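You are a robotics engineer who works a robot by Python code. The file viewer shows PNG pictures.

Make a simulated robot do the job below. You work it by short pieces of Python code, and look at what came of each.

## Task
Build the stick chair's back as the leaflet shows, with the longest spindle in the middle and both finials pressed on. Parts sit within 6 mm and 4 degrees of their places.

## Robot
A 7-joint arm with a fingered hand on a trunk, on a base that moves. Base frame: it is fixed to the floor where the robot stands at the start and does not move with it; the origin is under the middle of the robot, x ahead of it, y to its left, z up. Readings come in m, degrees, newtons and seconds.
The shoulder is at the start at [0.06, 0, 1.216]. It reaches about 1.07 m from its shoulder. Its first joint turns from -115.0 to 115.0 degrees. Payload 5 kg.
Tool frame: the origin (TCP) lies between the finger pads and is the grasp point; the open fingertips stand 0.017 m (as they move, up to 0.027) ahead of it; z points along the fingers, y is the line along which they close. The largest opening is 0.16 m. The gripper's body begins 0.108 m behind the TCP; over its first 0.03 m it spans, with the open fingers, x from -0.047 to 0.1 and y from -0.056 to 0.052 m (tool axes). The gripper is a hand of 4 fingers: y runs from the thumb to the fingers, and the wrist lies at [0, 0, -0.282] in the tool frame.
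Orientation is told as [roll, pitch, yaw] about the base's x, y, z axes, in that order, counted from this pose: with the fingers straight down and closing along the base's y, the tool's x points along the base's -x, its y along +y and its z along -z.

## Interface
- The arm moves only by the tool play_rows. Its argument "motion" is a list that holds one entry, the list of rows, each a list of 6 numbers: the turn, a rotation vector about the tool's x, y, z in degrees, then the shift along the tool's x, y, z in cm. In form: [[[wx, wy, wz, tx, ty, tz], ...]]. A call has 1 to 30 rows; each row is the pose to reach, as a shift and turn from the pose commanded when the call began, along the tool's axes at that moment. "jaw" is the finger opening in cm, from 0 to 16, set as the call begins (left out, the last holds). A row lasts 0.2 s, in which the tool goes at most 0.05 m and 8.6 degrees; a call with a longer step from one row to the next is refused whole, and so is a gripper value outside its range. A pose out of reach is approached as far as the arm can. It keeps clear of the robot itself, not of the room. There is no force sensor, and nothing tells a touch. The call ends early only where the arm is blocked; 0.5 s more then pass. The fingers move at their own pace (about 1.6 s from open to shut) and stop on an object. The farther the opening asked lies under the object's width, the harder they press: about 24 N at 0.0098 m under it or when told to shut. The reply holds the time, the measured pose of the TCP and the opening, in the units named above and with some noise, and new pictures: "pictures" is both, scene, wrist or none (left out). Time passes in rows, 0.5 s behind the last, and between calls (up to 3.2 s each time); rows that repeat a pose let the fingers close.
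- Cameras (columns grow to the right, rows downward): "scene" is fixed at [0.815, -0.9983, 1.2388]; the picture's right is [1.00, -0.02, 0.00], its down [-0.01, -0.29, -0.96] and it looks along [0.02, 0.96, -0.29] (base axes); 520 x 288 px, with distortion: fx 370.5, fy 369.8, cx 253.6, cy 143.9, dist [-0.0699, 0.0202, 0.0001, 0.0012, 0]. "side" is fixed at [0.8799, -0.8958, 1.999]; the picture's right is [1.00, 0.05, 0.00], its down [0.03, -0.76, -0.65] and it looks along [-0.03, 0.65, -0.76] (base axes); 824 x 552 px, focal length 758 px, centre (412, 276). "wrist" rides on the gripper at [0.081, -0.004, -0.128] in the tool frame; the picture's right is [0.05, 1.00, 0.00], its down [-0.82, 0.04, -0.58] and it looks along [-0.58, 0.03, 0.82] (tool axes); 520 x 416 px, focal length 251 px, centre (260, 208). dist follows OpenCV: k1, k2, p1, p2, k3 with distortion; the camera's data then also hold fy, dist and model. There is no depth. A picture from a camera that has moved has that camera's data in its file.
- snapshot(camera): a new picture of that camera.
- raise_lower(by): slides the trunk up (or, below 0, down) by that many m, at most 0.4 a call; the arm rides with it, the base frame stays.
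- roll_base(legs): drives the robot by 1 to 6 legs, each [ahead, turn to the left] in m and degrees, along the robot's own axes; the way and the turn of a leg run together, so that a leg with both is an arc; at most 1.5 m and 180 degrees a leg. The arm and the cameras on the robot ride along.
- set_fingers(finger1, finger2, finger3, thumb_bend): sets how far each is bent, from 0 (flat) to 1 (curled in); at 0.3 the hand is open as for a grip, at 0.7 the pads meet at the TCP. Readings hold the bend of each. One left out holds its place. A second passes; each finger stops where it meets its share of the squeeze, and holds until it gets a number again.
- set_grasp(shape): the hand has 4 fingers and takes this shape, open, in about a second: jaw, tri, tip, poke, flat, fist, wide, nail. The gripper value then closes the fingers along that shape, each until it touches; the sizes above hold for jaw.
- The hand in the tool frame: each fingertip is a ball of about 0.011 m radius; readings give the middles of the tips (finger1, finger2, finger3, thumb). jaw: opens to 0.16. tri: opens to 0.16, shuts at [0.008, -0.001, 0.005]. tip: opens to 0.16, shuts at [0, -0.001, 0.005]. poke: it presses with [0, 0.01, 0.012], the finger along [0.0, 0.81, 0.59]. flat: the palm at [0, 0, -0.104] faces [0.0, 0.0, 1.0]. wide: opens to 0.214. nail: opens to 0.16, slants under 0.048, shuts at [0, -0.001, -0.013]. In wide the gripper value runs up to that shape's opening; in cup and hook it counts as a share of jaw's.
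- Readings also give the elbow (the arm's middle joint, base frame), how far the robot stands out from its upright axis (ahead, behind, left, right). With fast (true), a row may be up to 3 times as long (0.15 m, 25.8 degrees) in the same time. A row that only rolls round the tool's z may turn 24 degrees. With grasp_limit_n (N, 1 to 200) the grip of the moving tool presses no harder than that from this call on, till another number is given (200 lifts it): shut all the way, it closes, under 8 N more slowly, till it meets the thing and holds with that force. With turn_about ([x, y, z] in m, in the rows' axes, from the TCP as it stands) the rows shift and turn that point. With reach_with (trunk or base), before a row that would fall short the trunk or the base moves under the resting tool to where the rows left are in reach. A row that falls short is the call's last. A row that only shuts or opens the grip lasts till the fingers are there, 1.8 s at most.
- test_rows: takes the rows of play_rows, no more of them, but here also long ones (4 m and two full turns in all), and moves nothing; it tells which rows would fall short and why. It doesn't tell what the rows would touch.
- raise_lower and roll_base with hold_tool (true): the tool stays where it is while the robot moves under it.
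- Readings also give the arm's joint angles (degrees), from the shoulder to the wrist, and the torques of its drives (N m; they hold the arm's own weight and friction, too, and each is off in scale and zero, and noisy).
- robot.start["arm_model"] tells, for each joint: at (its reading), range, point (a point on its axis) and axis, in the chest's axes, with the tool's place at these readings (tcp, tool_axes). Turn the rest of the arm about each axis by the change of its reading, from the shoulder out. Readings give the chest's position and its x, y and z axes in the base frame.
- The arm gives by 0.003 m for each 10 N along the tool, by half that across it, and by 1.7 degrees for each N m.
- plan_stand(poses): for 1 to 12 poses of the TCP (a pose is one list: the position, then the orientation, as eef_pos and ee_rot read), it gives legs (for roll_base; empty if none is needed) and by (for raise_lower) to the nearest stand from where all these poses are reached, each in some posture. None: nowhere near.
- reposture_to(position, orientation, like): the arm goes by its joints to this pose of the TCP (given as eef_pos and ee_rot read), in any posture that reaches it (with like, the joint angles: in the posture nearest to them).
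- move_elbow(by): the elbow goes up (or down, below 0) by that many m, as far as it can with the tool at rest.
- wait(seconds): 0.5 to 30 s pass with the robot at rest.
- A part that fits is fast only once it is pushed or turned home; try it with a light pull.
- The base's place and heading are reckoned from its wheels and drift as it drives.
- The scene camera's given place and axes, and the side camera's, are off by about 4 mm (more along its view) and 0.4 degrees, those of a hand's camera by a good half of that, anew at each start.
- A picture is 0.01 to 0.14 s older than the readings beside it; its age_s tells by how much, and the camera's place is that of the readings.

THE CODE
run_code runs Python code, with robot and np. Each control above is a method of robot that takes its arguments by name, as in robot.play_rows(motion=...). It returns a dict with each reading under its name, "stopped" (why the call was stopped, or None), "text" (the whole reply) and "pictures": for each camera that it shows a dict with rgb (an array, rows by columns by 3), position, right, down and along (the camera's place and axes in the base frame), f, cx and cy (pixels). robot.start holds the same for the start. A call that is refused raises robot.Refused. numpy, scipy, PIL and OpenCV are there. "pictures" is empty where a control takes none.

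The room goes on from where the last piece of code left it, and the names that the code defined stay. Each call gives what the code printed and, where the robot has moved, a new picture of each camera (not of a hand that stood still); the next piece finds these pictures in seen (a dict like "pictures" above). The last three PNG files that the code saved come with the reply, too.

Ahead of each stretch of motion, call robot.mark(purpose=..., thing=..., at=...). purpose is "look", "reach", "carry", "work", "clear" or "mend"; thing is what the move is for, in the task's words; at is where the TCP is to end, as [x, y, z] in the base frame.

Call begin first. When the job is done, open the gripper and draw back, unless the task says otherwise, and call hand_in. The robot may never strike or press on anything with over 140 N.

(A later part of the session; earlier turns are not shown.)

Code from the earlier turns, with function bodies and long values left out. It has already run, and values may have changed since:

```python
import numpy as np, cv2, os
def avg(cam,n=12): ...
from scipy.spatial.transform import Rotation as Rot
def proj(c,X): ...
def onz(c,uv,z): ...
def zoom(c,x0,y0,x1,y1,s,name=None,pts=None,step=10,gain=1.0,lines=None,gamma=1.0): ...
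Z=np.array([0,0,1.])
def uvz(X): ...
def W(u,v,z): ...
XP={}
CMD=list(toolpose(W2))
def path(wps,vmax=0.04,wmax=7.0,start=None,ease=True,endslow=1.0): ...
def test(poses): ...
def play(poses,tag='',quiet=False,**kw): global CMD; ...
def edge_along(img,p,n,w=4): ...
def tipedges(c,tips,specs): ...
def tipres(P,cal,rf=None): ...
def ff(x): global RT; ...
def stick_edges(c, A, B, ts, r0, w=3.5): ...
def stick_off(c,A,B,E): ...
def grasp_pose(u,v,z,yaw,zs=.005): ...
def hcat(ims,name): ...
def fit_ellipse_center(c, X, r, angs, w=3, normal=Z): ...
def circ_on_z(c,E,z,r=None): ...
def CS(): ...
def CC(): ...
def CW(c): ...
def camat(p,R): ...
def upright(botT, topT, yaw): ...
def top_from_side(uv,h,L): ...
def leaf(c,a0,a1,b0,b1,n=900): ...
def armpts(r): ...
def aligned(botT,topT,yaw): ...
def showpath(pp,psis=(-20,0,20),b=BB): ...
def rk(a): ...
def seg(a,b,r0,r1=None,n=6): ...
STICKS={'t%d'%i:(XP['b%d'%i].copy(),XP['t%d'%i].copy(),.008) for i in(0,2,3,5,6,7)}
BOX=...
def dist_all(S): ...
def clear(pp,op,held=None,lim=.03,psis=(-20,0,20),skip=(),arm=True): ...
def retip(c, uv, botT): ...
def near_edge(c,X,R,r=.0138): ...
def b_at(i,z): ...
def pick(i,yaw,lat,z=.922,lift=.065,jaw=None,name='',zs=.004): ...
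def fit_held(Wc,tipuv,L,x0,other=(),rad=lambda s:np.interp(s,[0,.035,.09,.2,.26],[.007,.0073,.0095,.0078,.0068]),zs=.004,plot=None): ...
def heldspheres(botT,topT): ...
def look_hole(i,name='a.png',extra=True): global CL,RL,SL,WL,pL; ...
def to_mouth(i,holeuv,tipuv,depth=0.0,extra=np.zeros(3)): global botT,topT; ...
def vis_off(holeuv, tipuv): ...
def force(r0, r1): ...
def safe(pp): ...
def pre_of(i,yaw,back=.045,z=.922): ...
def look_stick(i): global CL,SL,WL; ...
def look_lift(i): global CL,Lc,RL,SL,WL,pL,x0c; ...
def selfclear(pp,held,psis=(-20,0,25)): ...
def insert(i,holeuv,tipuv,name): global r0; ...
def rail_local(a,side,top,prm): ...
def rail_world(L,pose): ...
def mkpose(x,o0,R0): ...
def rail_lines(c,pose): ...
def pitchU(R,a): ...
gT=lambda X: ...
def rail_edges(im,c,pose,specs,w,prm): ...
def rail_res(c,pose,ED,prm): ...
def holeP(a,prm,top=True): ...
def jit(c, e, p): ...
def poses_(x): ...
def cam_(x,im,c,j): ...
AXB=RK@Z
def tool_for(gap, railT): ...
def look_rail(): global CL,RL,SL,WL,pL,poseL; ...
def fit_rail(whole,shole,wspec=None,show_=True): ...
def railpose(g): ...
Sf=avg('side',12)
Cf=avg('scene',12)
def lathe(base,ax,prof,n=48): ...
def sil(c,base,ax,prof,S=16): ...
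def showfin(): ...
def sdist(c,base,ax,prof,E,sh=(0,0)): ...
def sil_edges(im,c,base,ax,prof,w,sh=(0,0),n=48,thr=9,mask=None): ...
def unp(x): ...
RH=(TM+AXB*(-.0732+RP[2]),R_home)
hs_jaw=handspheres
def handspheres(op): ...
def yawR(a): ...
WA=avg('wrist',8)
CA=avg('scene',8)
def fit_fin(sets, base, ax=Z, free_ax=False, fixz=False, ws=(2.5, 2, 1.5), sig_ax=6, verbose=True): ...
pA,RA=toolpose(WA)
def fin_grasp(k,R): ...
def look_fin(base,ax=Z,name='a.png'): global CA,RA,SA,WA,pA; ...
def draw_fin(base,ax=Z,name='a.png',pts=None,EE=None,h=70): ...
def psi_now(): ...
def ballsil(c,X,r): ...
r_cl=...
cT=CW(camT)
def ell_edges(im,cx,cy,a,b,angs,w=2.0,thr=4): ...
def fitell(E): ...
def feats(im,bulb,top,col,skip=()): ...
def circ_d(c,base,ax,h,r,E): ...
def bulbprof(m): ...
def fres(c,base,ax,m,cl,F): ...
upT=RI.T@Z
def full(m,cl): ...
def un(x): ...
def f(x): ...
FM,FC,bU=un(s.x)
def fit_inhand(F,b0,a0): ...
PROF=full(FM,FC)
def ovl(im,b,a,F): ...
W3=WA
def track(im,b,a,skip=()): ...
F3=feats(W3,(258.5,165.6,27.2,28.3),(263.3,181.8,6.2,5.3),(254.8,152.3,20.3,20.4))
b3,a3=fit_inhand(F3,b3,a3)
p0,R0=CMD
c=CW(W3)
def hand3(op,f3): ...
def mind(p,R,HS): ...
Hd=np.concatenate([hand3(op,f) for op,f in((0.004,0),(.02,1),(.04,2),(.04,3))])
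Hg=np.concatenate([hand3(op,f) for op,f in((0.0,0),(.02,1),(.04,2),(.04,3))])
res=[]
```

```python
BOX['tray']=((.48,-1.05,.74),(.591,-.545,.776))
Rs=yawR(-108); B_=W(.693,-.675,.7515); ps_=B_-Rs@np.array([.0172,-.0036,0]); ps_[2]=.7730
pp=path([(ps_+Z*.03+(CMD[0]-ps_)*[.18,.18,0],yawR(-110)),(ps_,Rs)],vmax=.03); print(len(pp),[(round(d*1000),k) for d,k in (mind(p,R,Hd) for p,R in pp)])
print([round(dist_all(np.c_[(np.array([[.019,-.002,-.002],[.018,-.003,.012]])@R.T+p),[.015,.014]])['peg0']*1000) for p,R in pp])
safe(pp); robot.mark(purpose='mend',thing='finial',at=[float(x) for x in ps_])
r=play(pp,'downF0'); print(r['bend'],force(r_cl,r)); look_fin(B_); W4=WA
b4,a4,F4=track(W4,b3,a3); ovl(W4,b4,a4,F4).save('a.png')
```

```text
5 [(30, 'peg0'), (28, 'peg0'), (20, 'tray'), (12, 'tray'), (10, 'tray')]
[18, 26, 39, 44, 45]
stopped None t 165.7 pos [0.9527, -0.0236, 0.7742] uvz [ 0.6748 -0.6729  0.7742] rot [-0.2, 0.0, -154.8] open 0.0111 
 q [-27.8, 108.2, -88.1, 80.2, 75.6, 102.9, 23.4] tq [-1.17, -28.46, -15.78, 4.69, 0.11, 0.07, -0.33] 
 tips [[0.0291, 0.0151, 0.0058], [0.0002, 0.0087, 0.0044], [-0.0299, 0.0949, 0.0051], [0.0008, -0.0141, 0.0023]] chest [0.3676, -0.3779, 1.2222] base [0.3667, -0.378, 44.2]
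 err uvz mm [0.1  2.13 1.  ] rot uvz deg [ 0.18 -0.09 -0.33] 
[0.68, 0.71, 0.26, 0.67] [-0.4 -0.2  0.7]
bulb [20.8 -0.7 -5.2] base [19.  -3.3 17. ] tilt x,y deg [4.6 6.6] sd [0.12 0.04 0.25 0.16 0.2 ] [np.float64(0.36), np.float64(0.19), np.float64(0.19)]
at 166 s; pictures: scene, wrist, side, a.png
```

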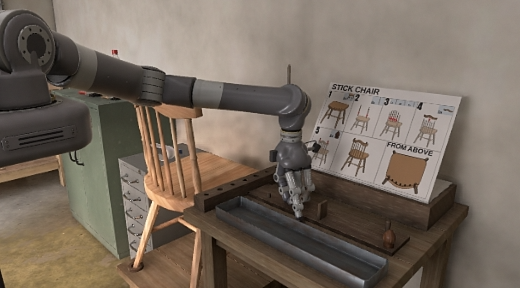

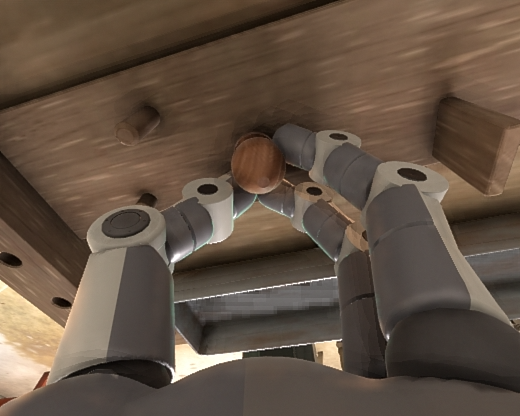

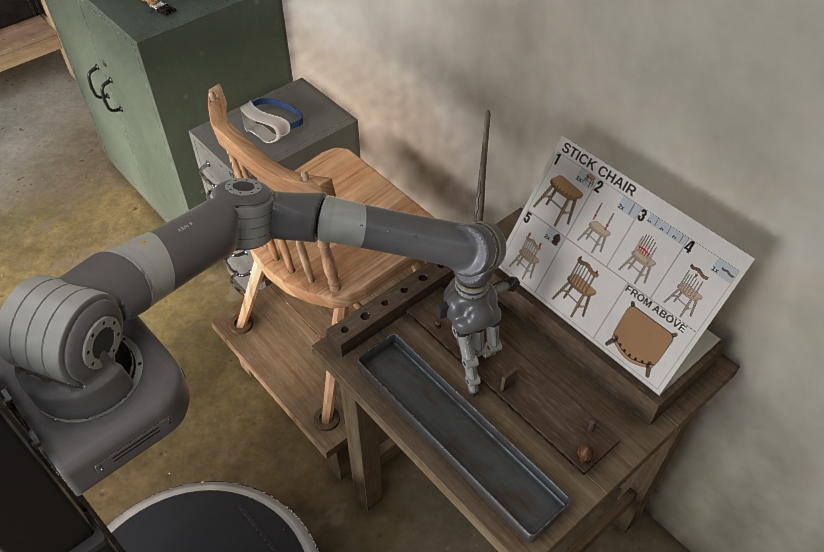

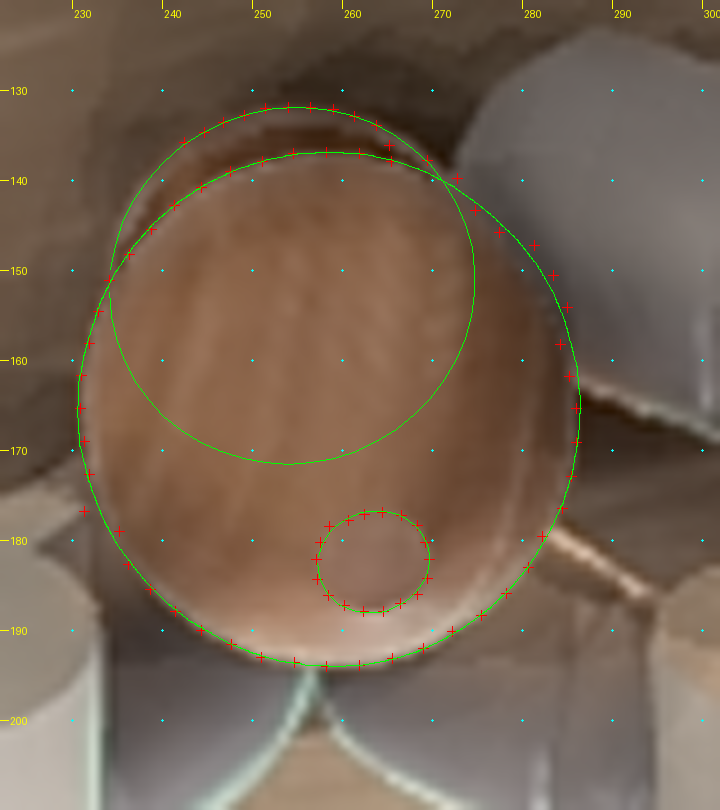

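```python
p0,R0=CMD; d=np.array([.0172,-.0036,0]); 
pp=[(p0,R0),(p0,R0),(p0+Z*.001,R0)]+[(p0+R0@d*k+Z*(.001+.003*k),R0) for k in(.4,.85,1)]
safe(pp); robot.mark(purpose='mend',thing='finial',at=[float(x) for x in pp[-1][0]])
r=play(pp,'reF0',jaw=4.6); print(r['bend']); look_fin(B_); W5=WA
zoom(W5,190,130,330,240,7,'a.png',gamma=.7,lines=[sil(cT,np.array([0,0,.0255]),upT,PROF)])
```

```text
stopped None t 168.2 pos [0.9683, -0.0124, 0.7788] uvz [ 0.6938 -0.6755  0.7788] rot [-0.1, -0.1, -154.8] open 0.0462 
 q [-25.4, 108.3, -90.0, 75.4, 75.4, 103.4, 25.9] tq [-1.21, -30.42, -15.33, 4.75, 0.07, 0.04, -0.34] 
 tips [[0.0296, 0.0339, 0.0052], [-0.0005, 0.0329, 0.0063], [-0.03, 0.1226, -0.0138], [-0.0001, -0.0347, 0.0039]] chest [0.3668, -0.3777, 1.2248] base [0.3667, -0.378, 44.2]
 err uvz mm [1.15 2.74 2.3 ] rot uvz deg [ 0.16 -0.01 -0.32] 
[0.58, 0.59, 0.02, 0.58]
at 168 s; pictures: scene, wrist, side, a.png
```

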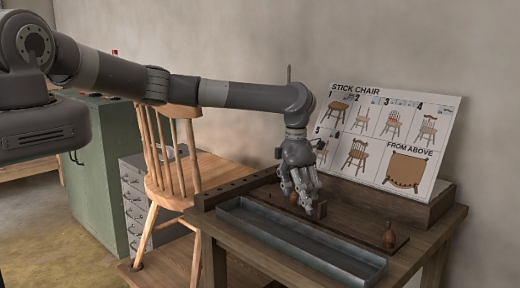

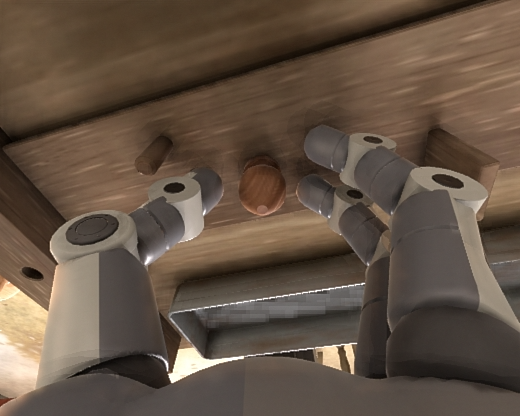

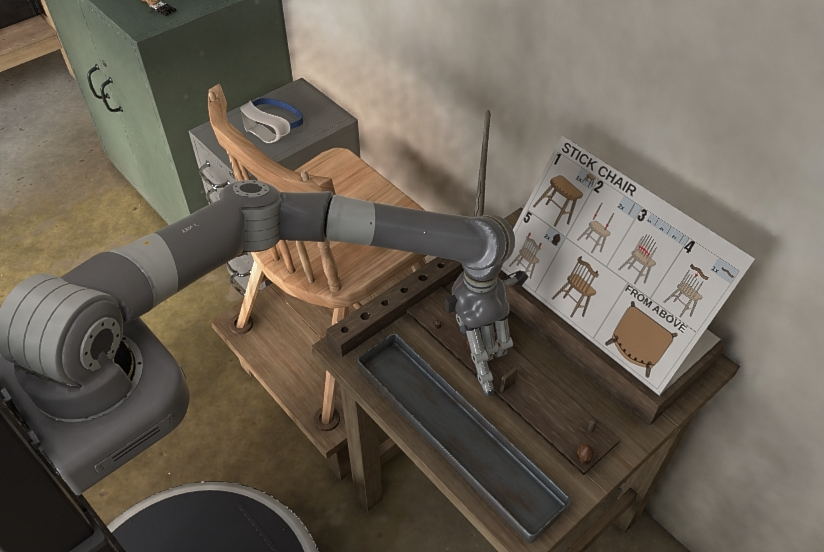

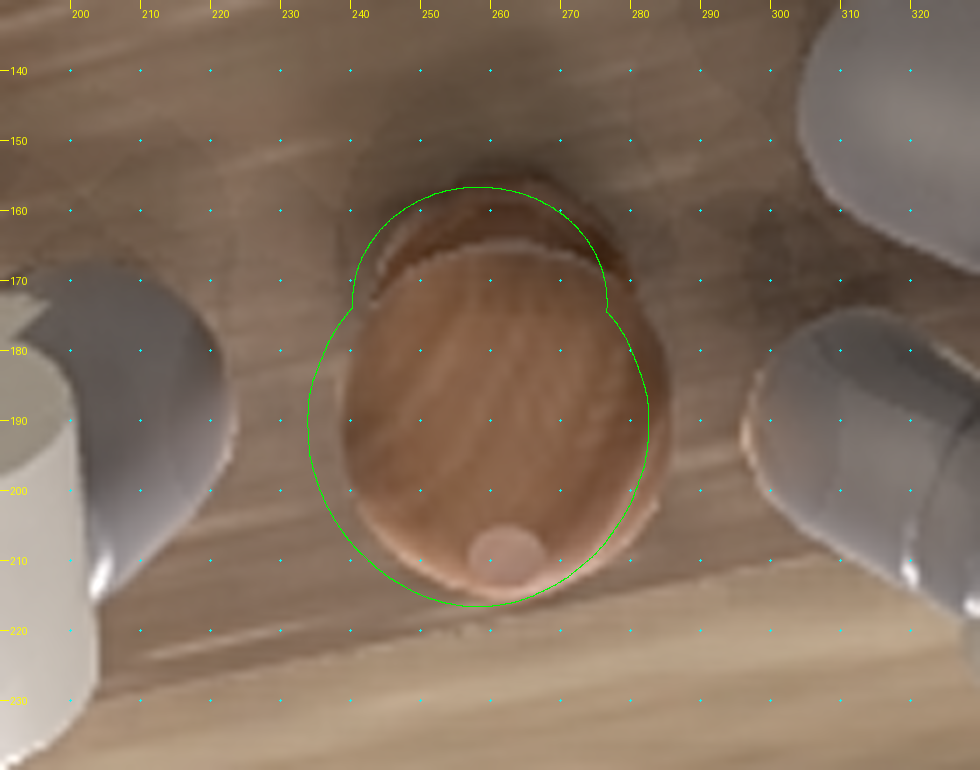

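```python
F5=feats(W5,(262,189.7,23.6,25.9),(262.3,209.4,5.5,4.4),(261.4,172.6,18.2,18)); b5,a5=fit_inhand(F5,np.array([.001,.002,.0255]),upT)
def at_z(b,z):  # slide a camera fit along its ray to a known depth
    c=b-cT['position']; return cT['position']+c*(z-cT['position'][2])/c[2]
print(at_z(b5,.027)*1000, uvz(pA))
bb,_,_=fit_fin([(CA,CC(),.5,lambda L:L[:,0]<296)],W(.693,-.675,.7515),fixz=True); draw_fin(pA+RA@at_z(b5,.027)); print(uvz(pA+RA@at_z(b5,.027)))
```

```text
bulb [1.3 2.4 2.9] base [ 1.7  2.3 25.4] tilt x,y deg [-0.9  0.1] sd [0.24 0.07 0.42 0.34 0.27] [np.float64(0.43), np.float64(0.24), np.float64(0.57)]
[ 0.8175  2.3975 27.    ] [ 0.6941 -0.6723  0.7793]
x [1.75 1.94 0.   0.   0.  ] sd [0.47 1.36 0.3  0.01 0.01] [(24, 0.07)]
[ 0.6942 -0.6747  0.7523]
at 168 s; pictures: a.png
```

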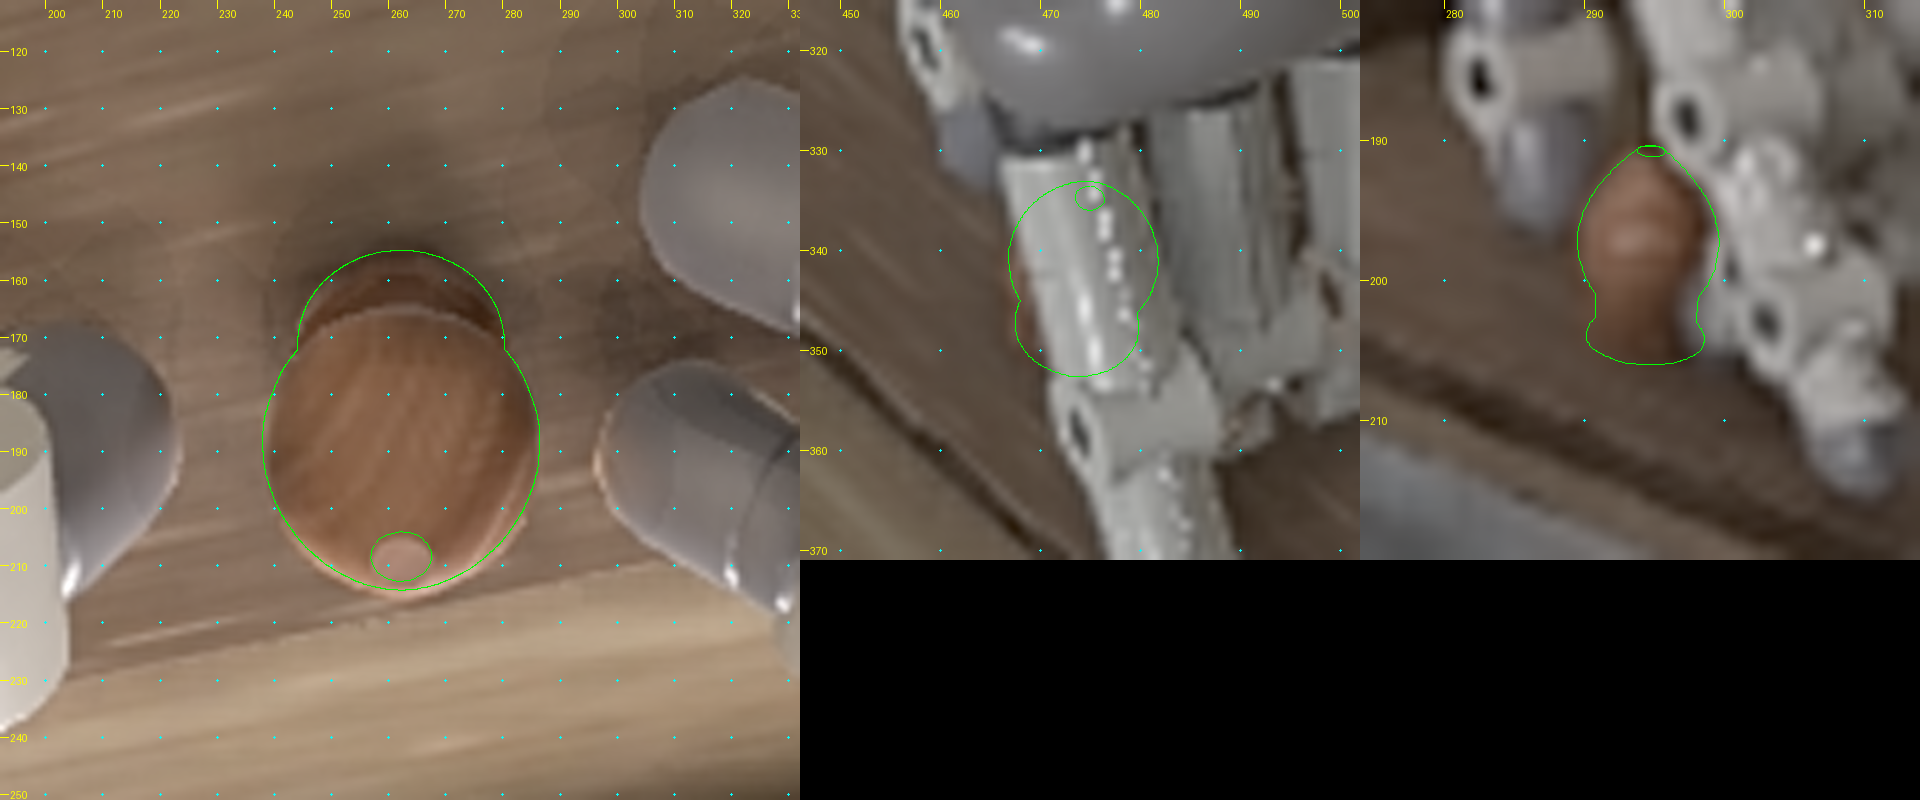

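```python
p0,R0=CMD; pt=p0+R0@np.array([.0003,.0015,-.001])
r=play([(pt,R0)]*3,'closeF0b',jaw=0,grasp_limit_n=7.5); print(r['bend']); look_fin(B_); W6=WA; r_cl=r
zoom(W6,190,130,330,240,7,'a.png',gamma=.7,lines=[sil(cT,np.array([0,.0009,.028]),upT,PROF)])
```

```text
stopped None t 169.3 pos [0.9683, -0.0135, 0.7784] uvz [ 0.6931 -0.6763  0.7784] rot [-0.2, 0.0, -154.8] open 0.0238 
 q [-25.3, 108.1, -89.9, 75.6, 75.4, 103.4, 25.6] tq [-0.84, -29.7, -15.55, 4.58, -0.11, 0.18, -0.34] 
 tips [[0.0299, 0.0213, 0.0061], [0.0005, 0.0234, 0.0079], [-0.0305, 0.1207, -0.0117], [-0.0003, -0.0265, 0.0052]] chest [0.3667, -0.3778, 1.2247] base [0.3667, -0.378, 44.2]
 err uvz mm [0.9  2.73 2.06] rot uvz deg [ 0.13 -0.1  -0.4 ] 
[0.65, 0.64, 0.04, 0.63]
at 169 s; pictures: scene, wrist, side, a.png
```

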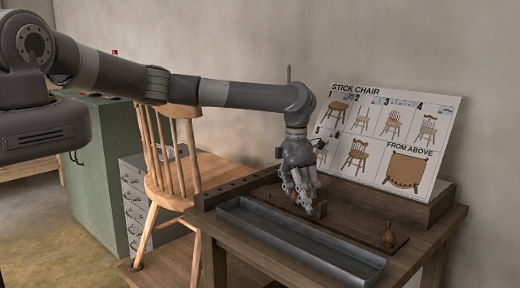

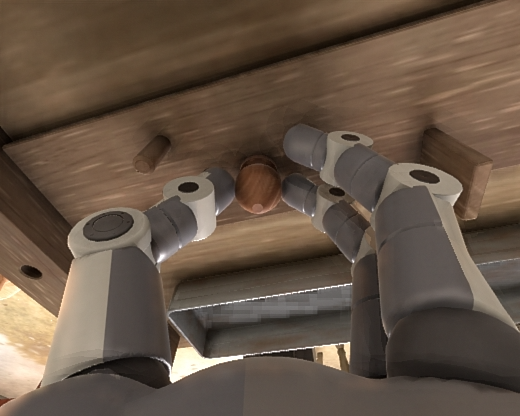

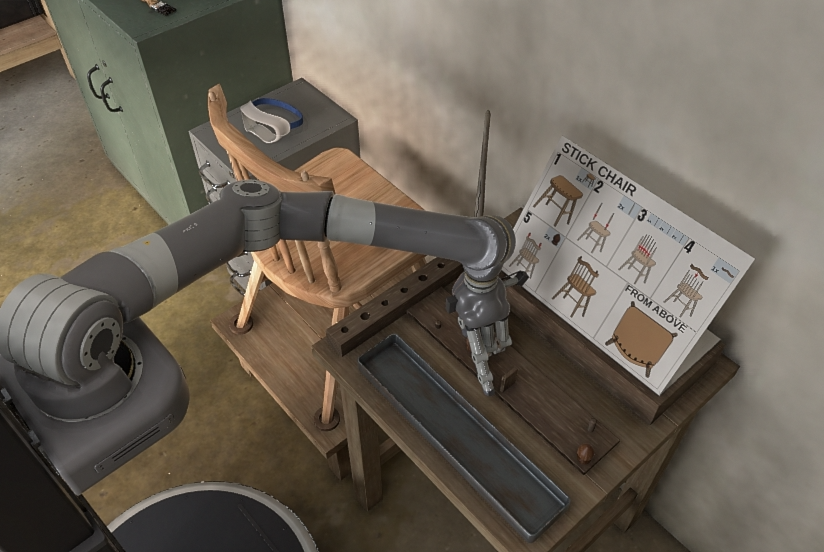

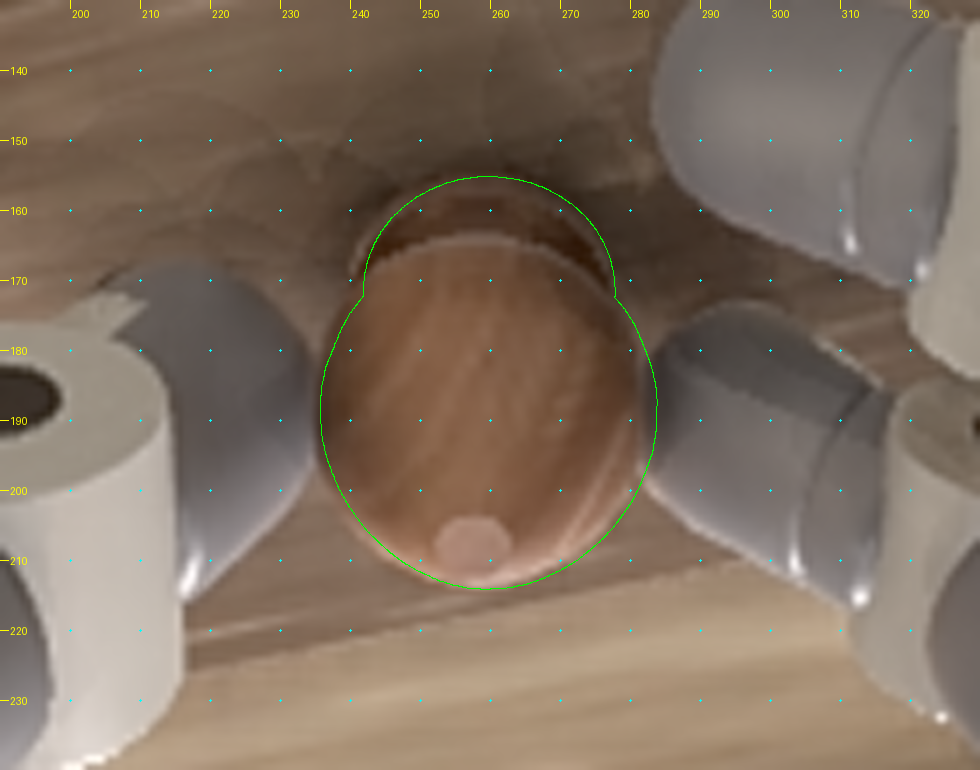

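```python
F6=feats(W6,(258.2,188.3,23.6,25.6),(257.5,208,5.5,4.4),(258,172,18.2,18),skip=((0,20),(340,360),(160,200))); b6,a6=fit_inhand(F6,np.array([.001,0,.0265]),upT)
p0,R0=CMD
robot.mark(purpose='carry',thing='finial',at=[float(x) for x in XP['P6top']+AXB*.005])
pp=[(p0+Z*d,R0) for d in(.003,.011,.024,.036,.042)]
safe(pp); r=play(pp,'liftF0b'); print(r['bend']); look_fin(B_); W7=WA
SK=((0,20),(340,360),(160,200))
b7,a7,F7=track(W7,b6,a6,SK)
def ovl(im,b,a,F): return zoom(im,215,140,305,230,9,gamma=.7,lines=[sil(cT,b,a,bulbprof(FM))]+[proj(cT,R_) for R_ in lathe(b,a,[(FM[2],FM[3]),tuple(FC)])],pts=np.concatenate(F))
hcat([ovl(W6,b6,a6,F6),ovl(W7,b7,a7,F7)],'a.png')
```

```text
bulb [ 1.5 -0.   3.7] base [ 1.5  0.1 26.1] tilt x,y deg [-0.  -0.4] sd [0.21 0.06 0.36 0.24 0.24] [np.float64(0.26), np.float64(0.19), np.float64(0.16)]
stopped None t 170.8 pos [0.9671, -0.0139, 0.8197] uvz [ 0.6919 -0.6758  0.8197] rot [-0.1, 0.0, -154.8] open 0.0185 
 q [-26.0, 104.7, -90.8, 78.2, 70.9, 106.5, 22.8] tq [-0.34, -30.52, -16.03, 3.65, -0.06, 0.22, -0.26] 
 tips [[0.0302, 0.0047, 0.005], [0.0005, 0.0234, 0.0079], [-0.0301, 0.1121, -0.0053], [0.0005, -0.0244, 0.0037]] chest [0.3667, -0.3777, 1.2247] base [0.3667, -0.378, 44.2]
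 err uvz mm [-0.63  2.14 -0.55] rot uvz deg [ 0.21 -0.21 -0.32] 
[0.72, 0.63, 0.12, 0.63]
bulb [1.  0.7 4.6] base [ 1.2  1.8 27. ] tilt x,y deg [-0.6 -2.7] sd [0.32 0.08 0.53 0.36 0.34] [np.float64(0.6), np.float64(0.46), np.float64(0.28)]
at 171 s; pictures: scene, wrist, side, a.png
```

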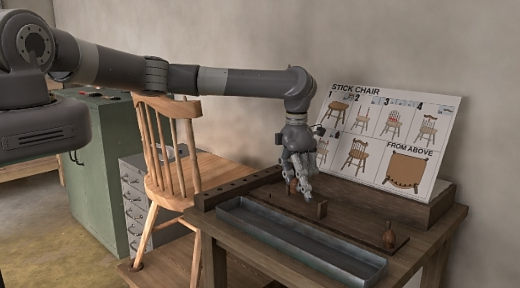

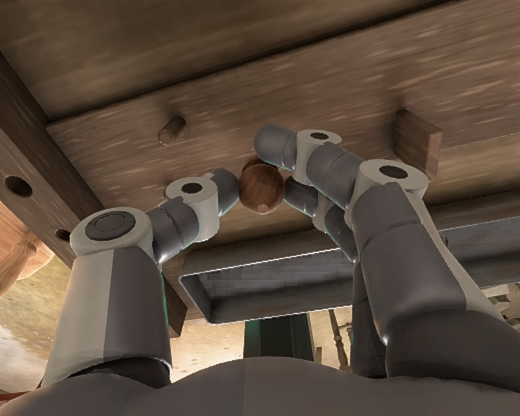

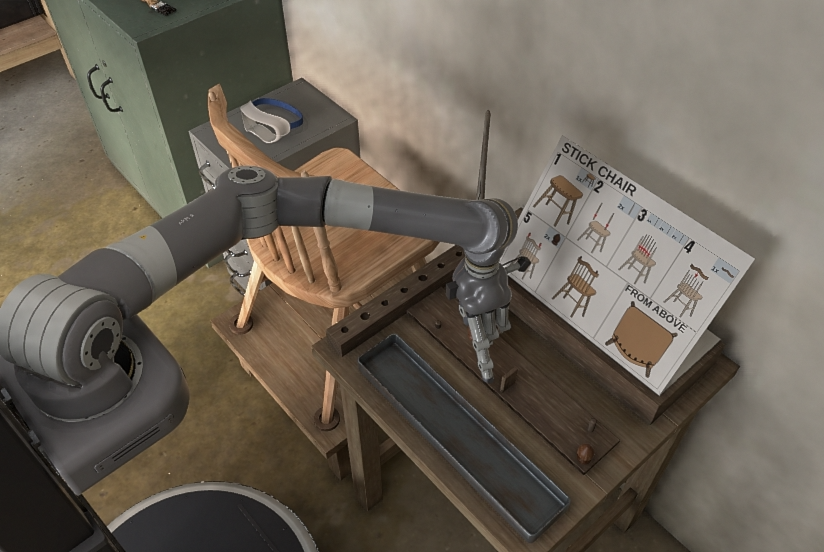

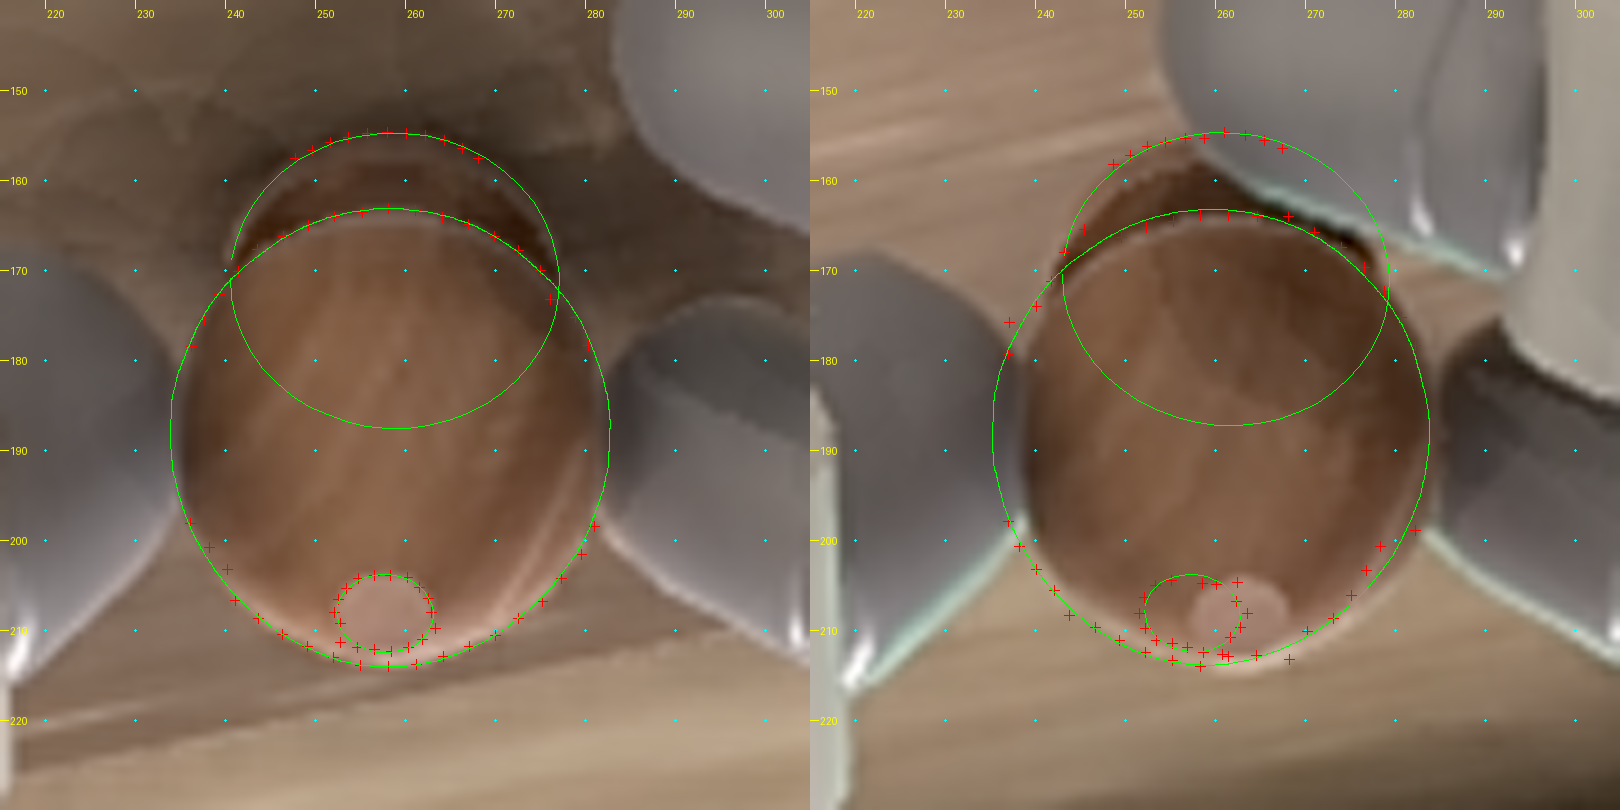

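```python
def feats(im,bulb,top,col,skip=(),ca=(235,306)):
    an=np.array([a for a in np.arange(0,360,7.5) if not any(lo<=a<=hi for lo,hi in skip)])
    return ell_edges(im,*bulb,an),ell_edges(im,*top,np.arange(0,360,20),w=1.6,thr=2),ell_edges(im,*col,np.arange(*ca,6),w=1.3,thr=3)
SK2=((0,20),(275,360),(160,200))
F7=feats(W7,(261.6,189,23.6,25.6),(262.7,208.3,5.5,4.4),(260.6,172.5,18.2,18),SK2,(205,255)); b7,a7=fit_inhand(F7,b6+[0,.002,0],upT); ovl(W7,b7,a7,F7).save('a.png')
finT=(at_z(b7,b7[2]+.0015),a7)
def align(a,b):
    v=np.cross(a,b); s=np.linalg.norm(v); return Rot.from_rotvec(v/s*np.arctan2(s,a@b)).as_matrix() if s>1e-9 else np.eye(3)
def fin_tool(tip,gap,finT,Rn):
    R=align(Rn@finT[1],AXB)@Rn; return tip+AXB*gap-R@finT[0],R
STICKS.pop('f0',None); handspheres=lambda op: np.concatenate([hand3(op,0),hand3(op,2)])
OFF=W(0.0002,0.0015,0.001)
ph,Rh=fin_tool(XP['P6top'],.025,finT,yawR(-108)); ph=ph-OFF
p0,R0=CMD; print(uvz(p0),uvz(ph))
held=np.array([[0,.002,.004,.015],[0,.002,.017,.0135]])
pp=path([(W(.685,-.65,.93),R0),(W(.64,-.52,1.08),align(Z,(Z+AXB)/np.linalg.norm(Z+AXB))@R0),(ph+W(.008,-.05,.028),Rh),(ph,Rh)],vmax=.045); print(len(pp))
clear(pp,.03,held=held,lim=.06,psis=(-115,-100,-85,-70)); test(pp+[(ph-AXB*.06,Rh)])
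```

```text
bulb [0.6 1.8 5. ] base [ 0.8  0.9 27.4] tilt x,y deg [-0.7  2.4] sd [0.31 0.07 0.52 0.31 0.27] [np.float64(0.4), np.float64(0.25), np.float64(0.2)]
[ 0.6928 -0.6765  0.82  ] [ 0.5757 -0.3141  1.0993]
15
clear: held-P6 7mm@14, hand-P6 26mm@14, hand-blk 28mm@0, held-rl0 37mm@14, held-rl1 39mm@14, hand-peg0 39mm@0, held-plate 44mm@0, hand-rl1 51mm@14, hand-rl0 52mm@14, hand-tray 53mm@0, held-table 54mm@0, held-peg0 54mm@0, held-rl2 56mm@14, hand-rl2 56mm@14, hand-plate 58mm@0
every row is in reach
fingertips at the last pose, as now bent (base frame): [[0.667, 0.181, 1.039], [0.648, 0.152, 1.033], [0.658, 0.058, 1.044], [0.628, 0.194, 1.037]]
at 171 s; pictures: scene, wrist, side, a.png
```

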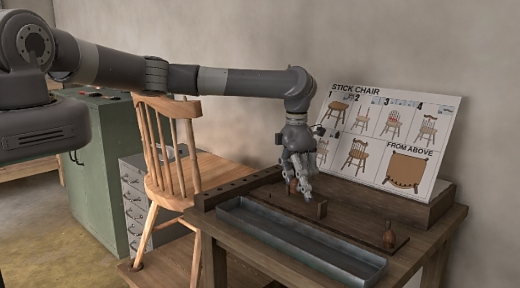

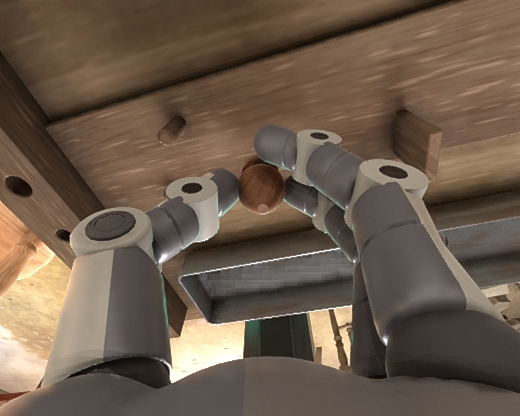

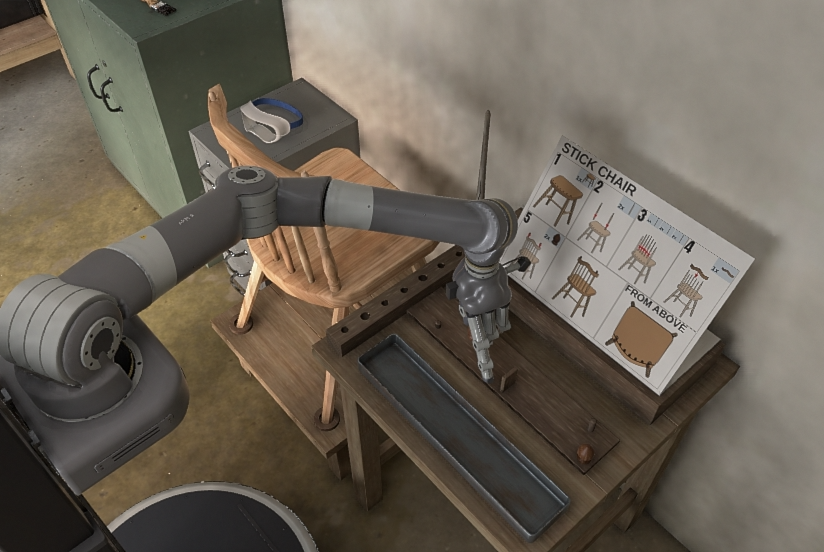

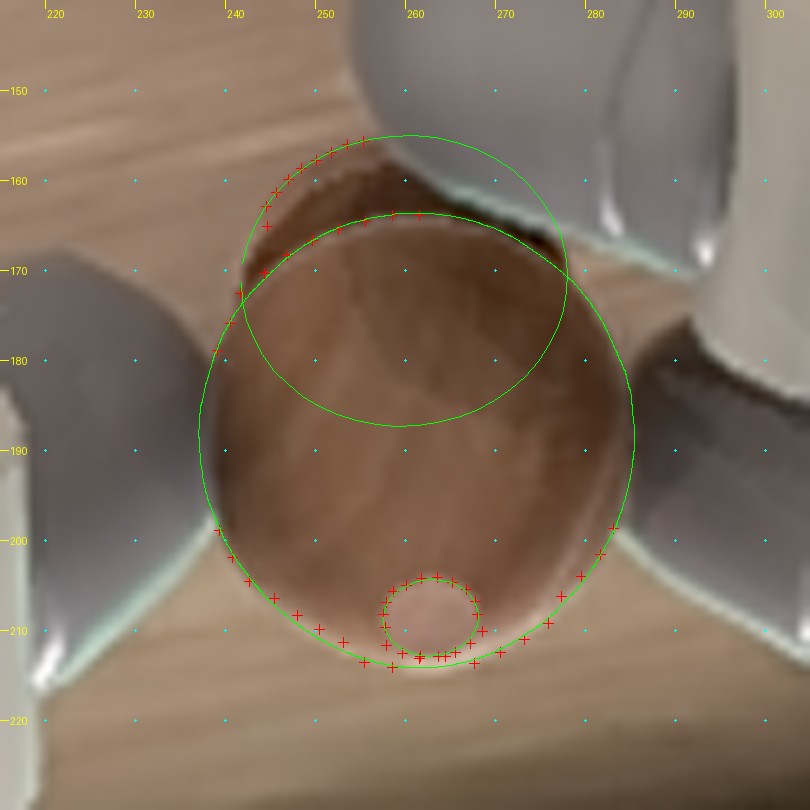

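```python
ph2=ph+Rh[:,1]*.016
pp=path([(W(.685,-.65,.93),R0),(W(.64,-.52,1.08),align(Z,(Z+AXB)/np.linalg.norm(Z+AXB))@R0),(ph2+W(.008,-.045,.022),Rh),(ph2,Rh)],vmax=.045); safe(pp)
r=play(pp,'hovF0'); print(r['bend'],uvz(np.array(r['elbow']))); r_h=r
look_fin(B_); W8=WA
draw_fin(pA+RA@finT[0],RA@finT[1],pts=[XP['P6top']])
hcat([zoom(WA,190,100,330,230,7,gamma=.8),zoom(CA,160,55,215,115,15,gamma=.8)],'b.png')
```

```text
stopped None t 174.1 pos [0.6387, 0.1543, 1.1011] uvz [ 0.5695 -0.3277  1.1011] rot [0.7, 5.1, -154.7] open 0.0174 
 q [-73.8, 87.3, -109.1, 103.2, 36.8, 128.9, 31.9] tq [-0.53, -25.7, -16.4, -0.22, 0.03, 0.09, -0.34] 
 tips [[0.0307, 0.0042, 0.0039], [-0.0002, 0.0235, 0.0057], [-0.0298, 0.0943, 0.0047], [0.0003, -0.0245, 0.0038]] chest [0.3657, -0.3779, 1.2248] base [0.3667, -0.378, 44.2]
 err uvz mm [-0.78  2.06  1.49] rot uvz deg [-0.09 -0.29 -0.24] 
[0.72, 0.64, 0.27, 0.64] [ 0.204  -0.1607  1.257 ]
at 174 s; pictures: scene, wrist, side, a.png, b.png
```

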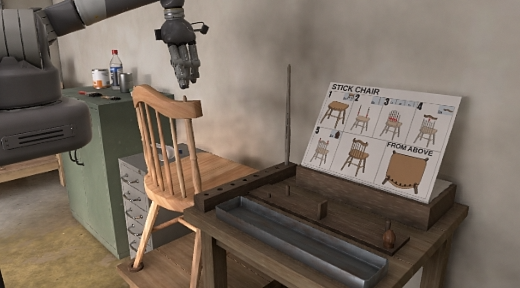

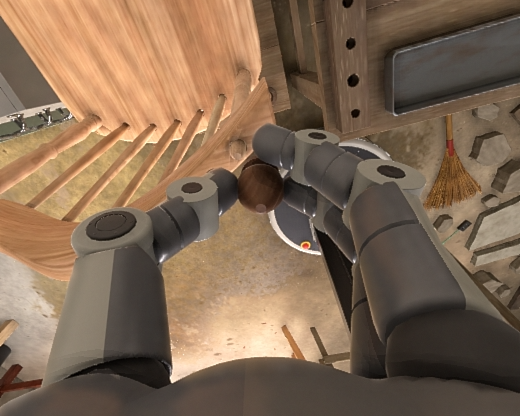

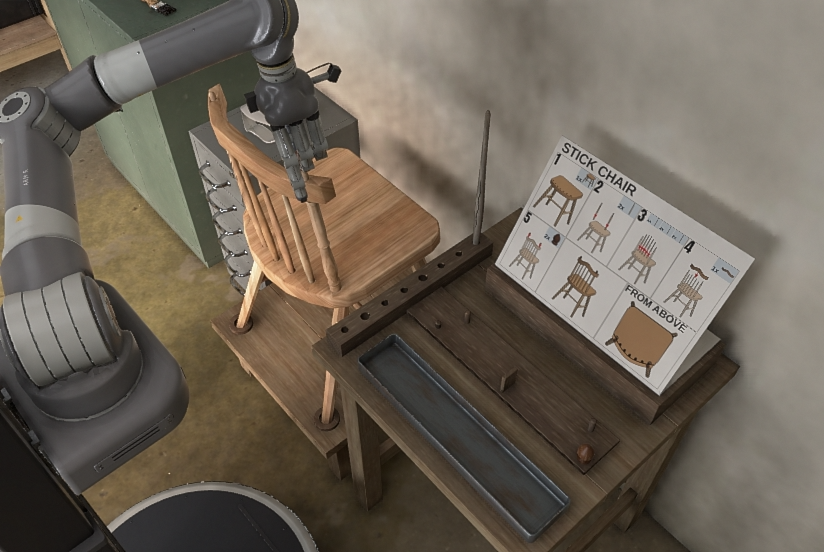

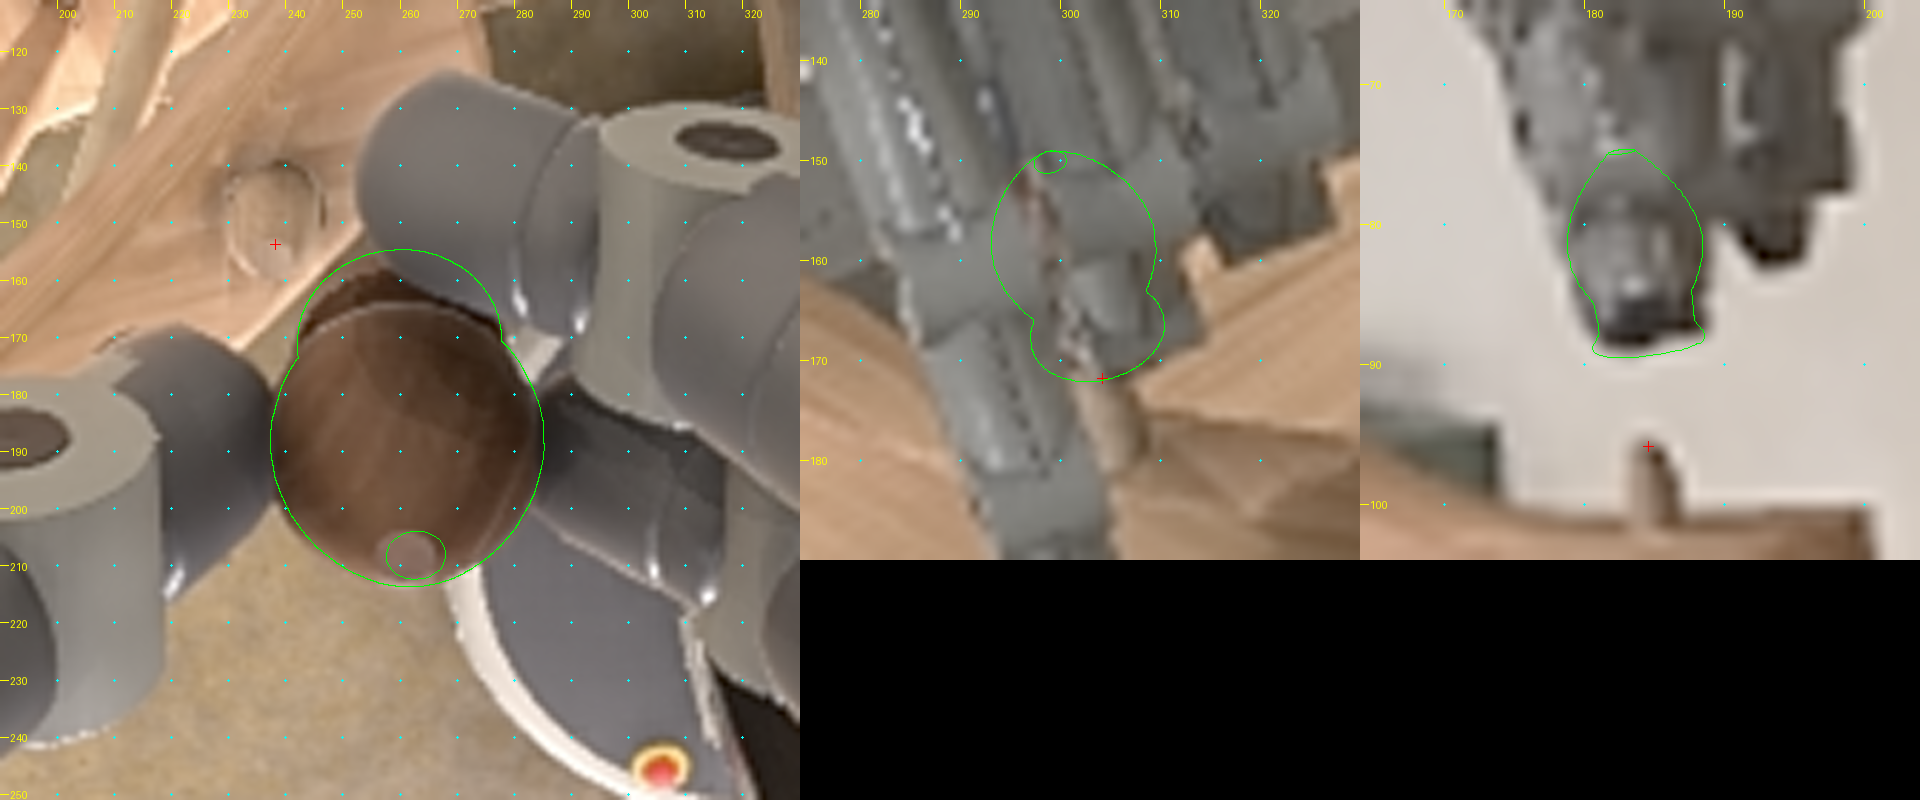

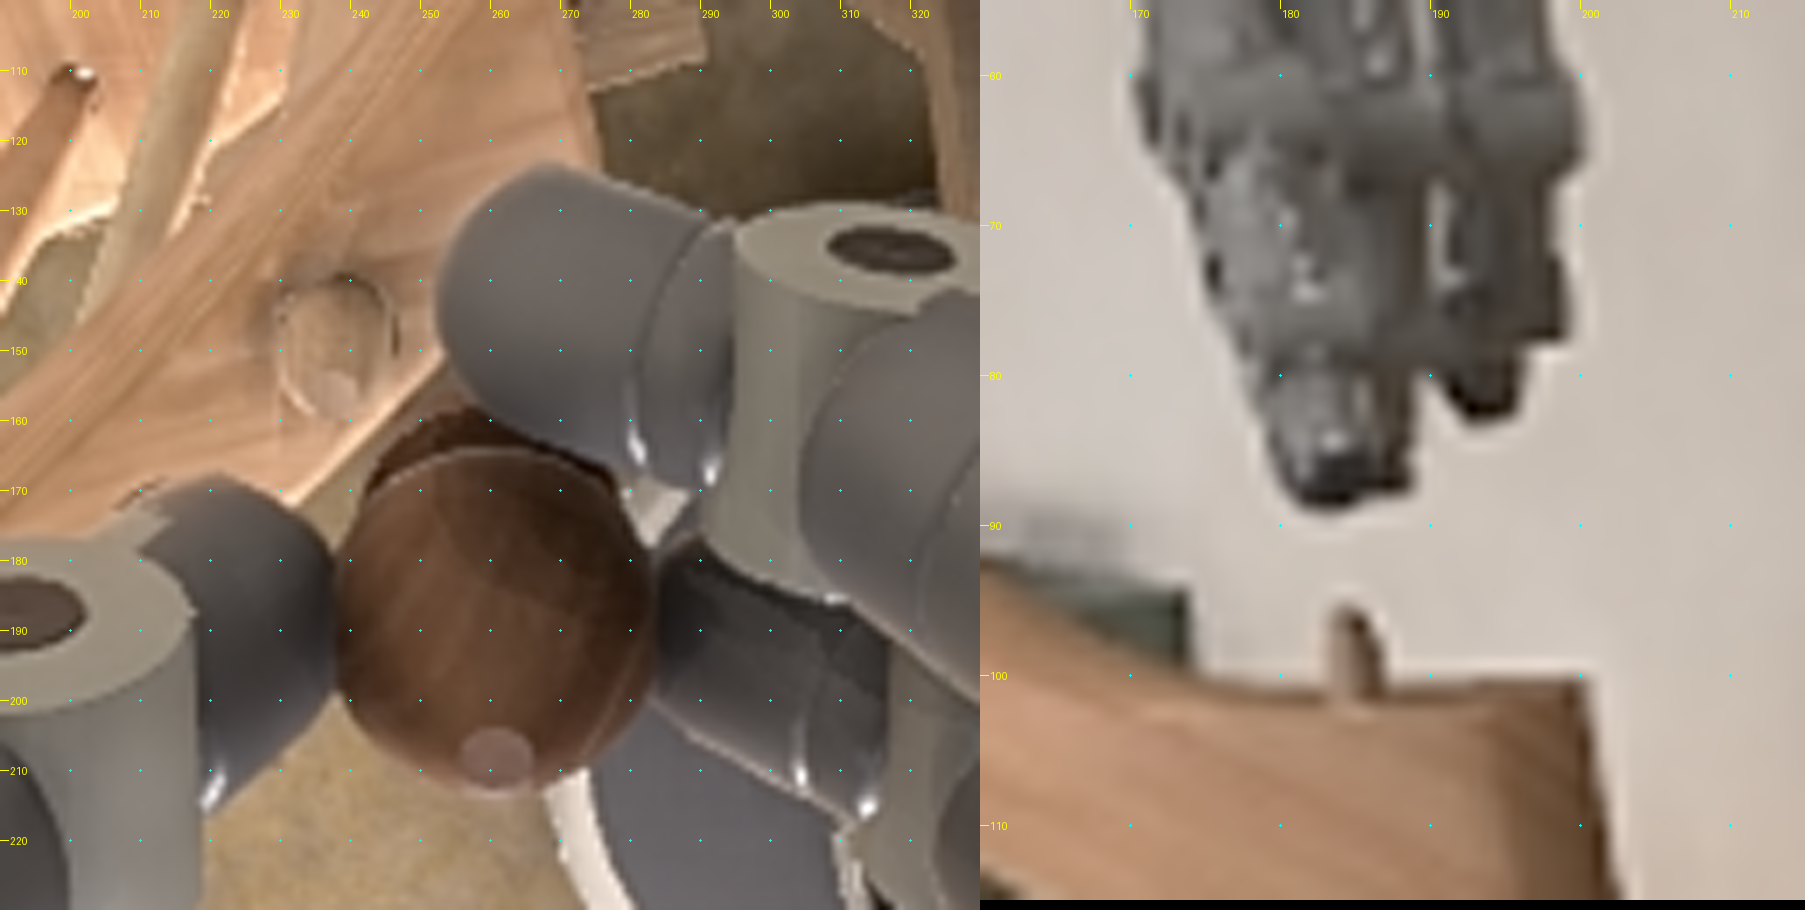

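```python
F8=feats(W8,(260.8,188.8,23.4,25.4),(261,208.2,5.4,4.4),(260.3,173,18,18),SK2,(205,255)); b8,a8=fit_inhand(F8,b7,a7)
T=np.array(r['fingertips']); CA=avg('scene',24)
L=[ballsil(CC(),pA+RA@t,rr) for t,rr in zip(T,(.0105,.0105,.0105,.013))]+[sil(CC(),pA+RA@b8,RA@a8,PROF)]
L+=[sil(CC(),XP['P6top']-AXB*.021,AXB,[(0,.0065),(.011,.0065),(.021,.003)])]
hcat([zoom(CA,172,70,202,106,26,gamma=.7,lines=L,step=5),zoom(CA,172,70,202,106,26,gamma=.7,step=5)],'a.png')
c=CW(W8); K=list(XP.keys()); P=proj(c,[XP[k] for k in K]); print([(k,p.round(1).tolist()) for k,p in zip(K,P) if 0<p[0]<520 and 0<p[1]<416])
zoom(W8,0,0,520,300,3.4,'b.png',pts=P,step=20,lines=rail_lines(c,RH))
hcat([zoom(W8,220,130,260,170,20,step=5),zoom(W8,220,130,260,170,20,step=5,lines=[proj(c,R_) for R_ in lathe(XP['P6top'],AXB,[(0,.003),(-.0208,.0075)])])],'c.png')
```

```text
bulb [0.6 1.5 5.4] base [ 0.9  1.4 27.8] tilt x,y deg [-0.8  0.1] sd [0.29 0.1  0.47 0.34 0.33] [np.float64(0.38), np.float64(0.24), np.float64(0.45)]
[('h0', [95.0, 120.7]), ('h1', [125.6, 126.2]), ('h2', [153.0, 127.1]), ('h3', [177.5, 122.8]), ('h4', [200.2, 113.1]), ('h5', [221.7, 97.5]), ('b0', [355.2, 112.7]), ('b1', [353.6, 79.9]), ('b2', [350.5, 42.7]), ('rackA', [370.9, 125.0]), ('rackB', [343.6, 132.5]), ('rackC', [362.7, 120.6]), ('h6', [243.4, 75.7]), ('tabA', [330.8, 143.7]), ('P6top', [238.2, 153.8])]
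at 174 s; pictures: a.png, b.png, c.png
```

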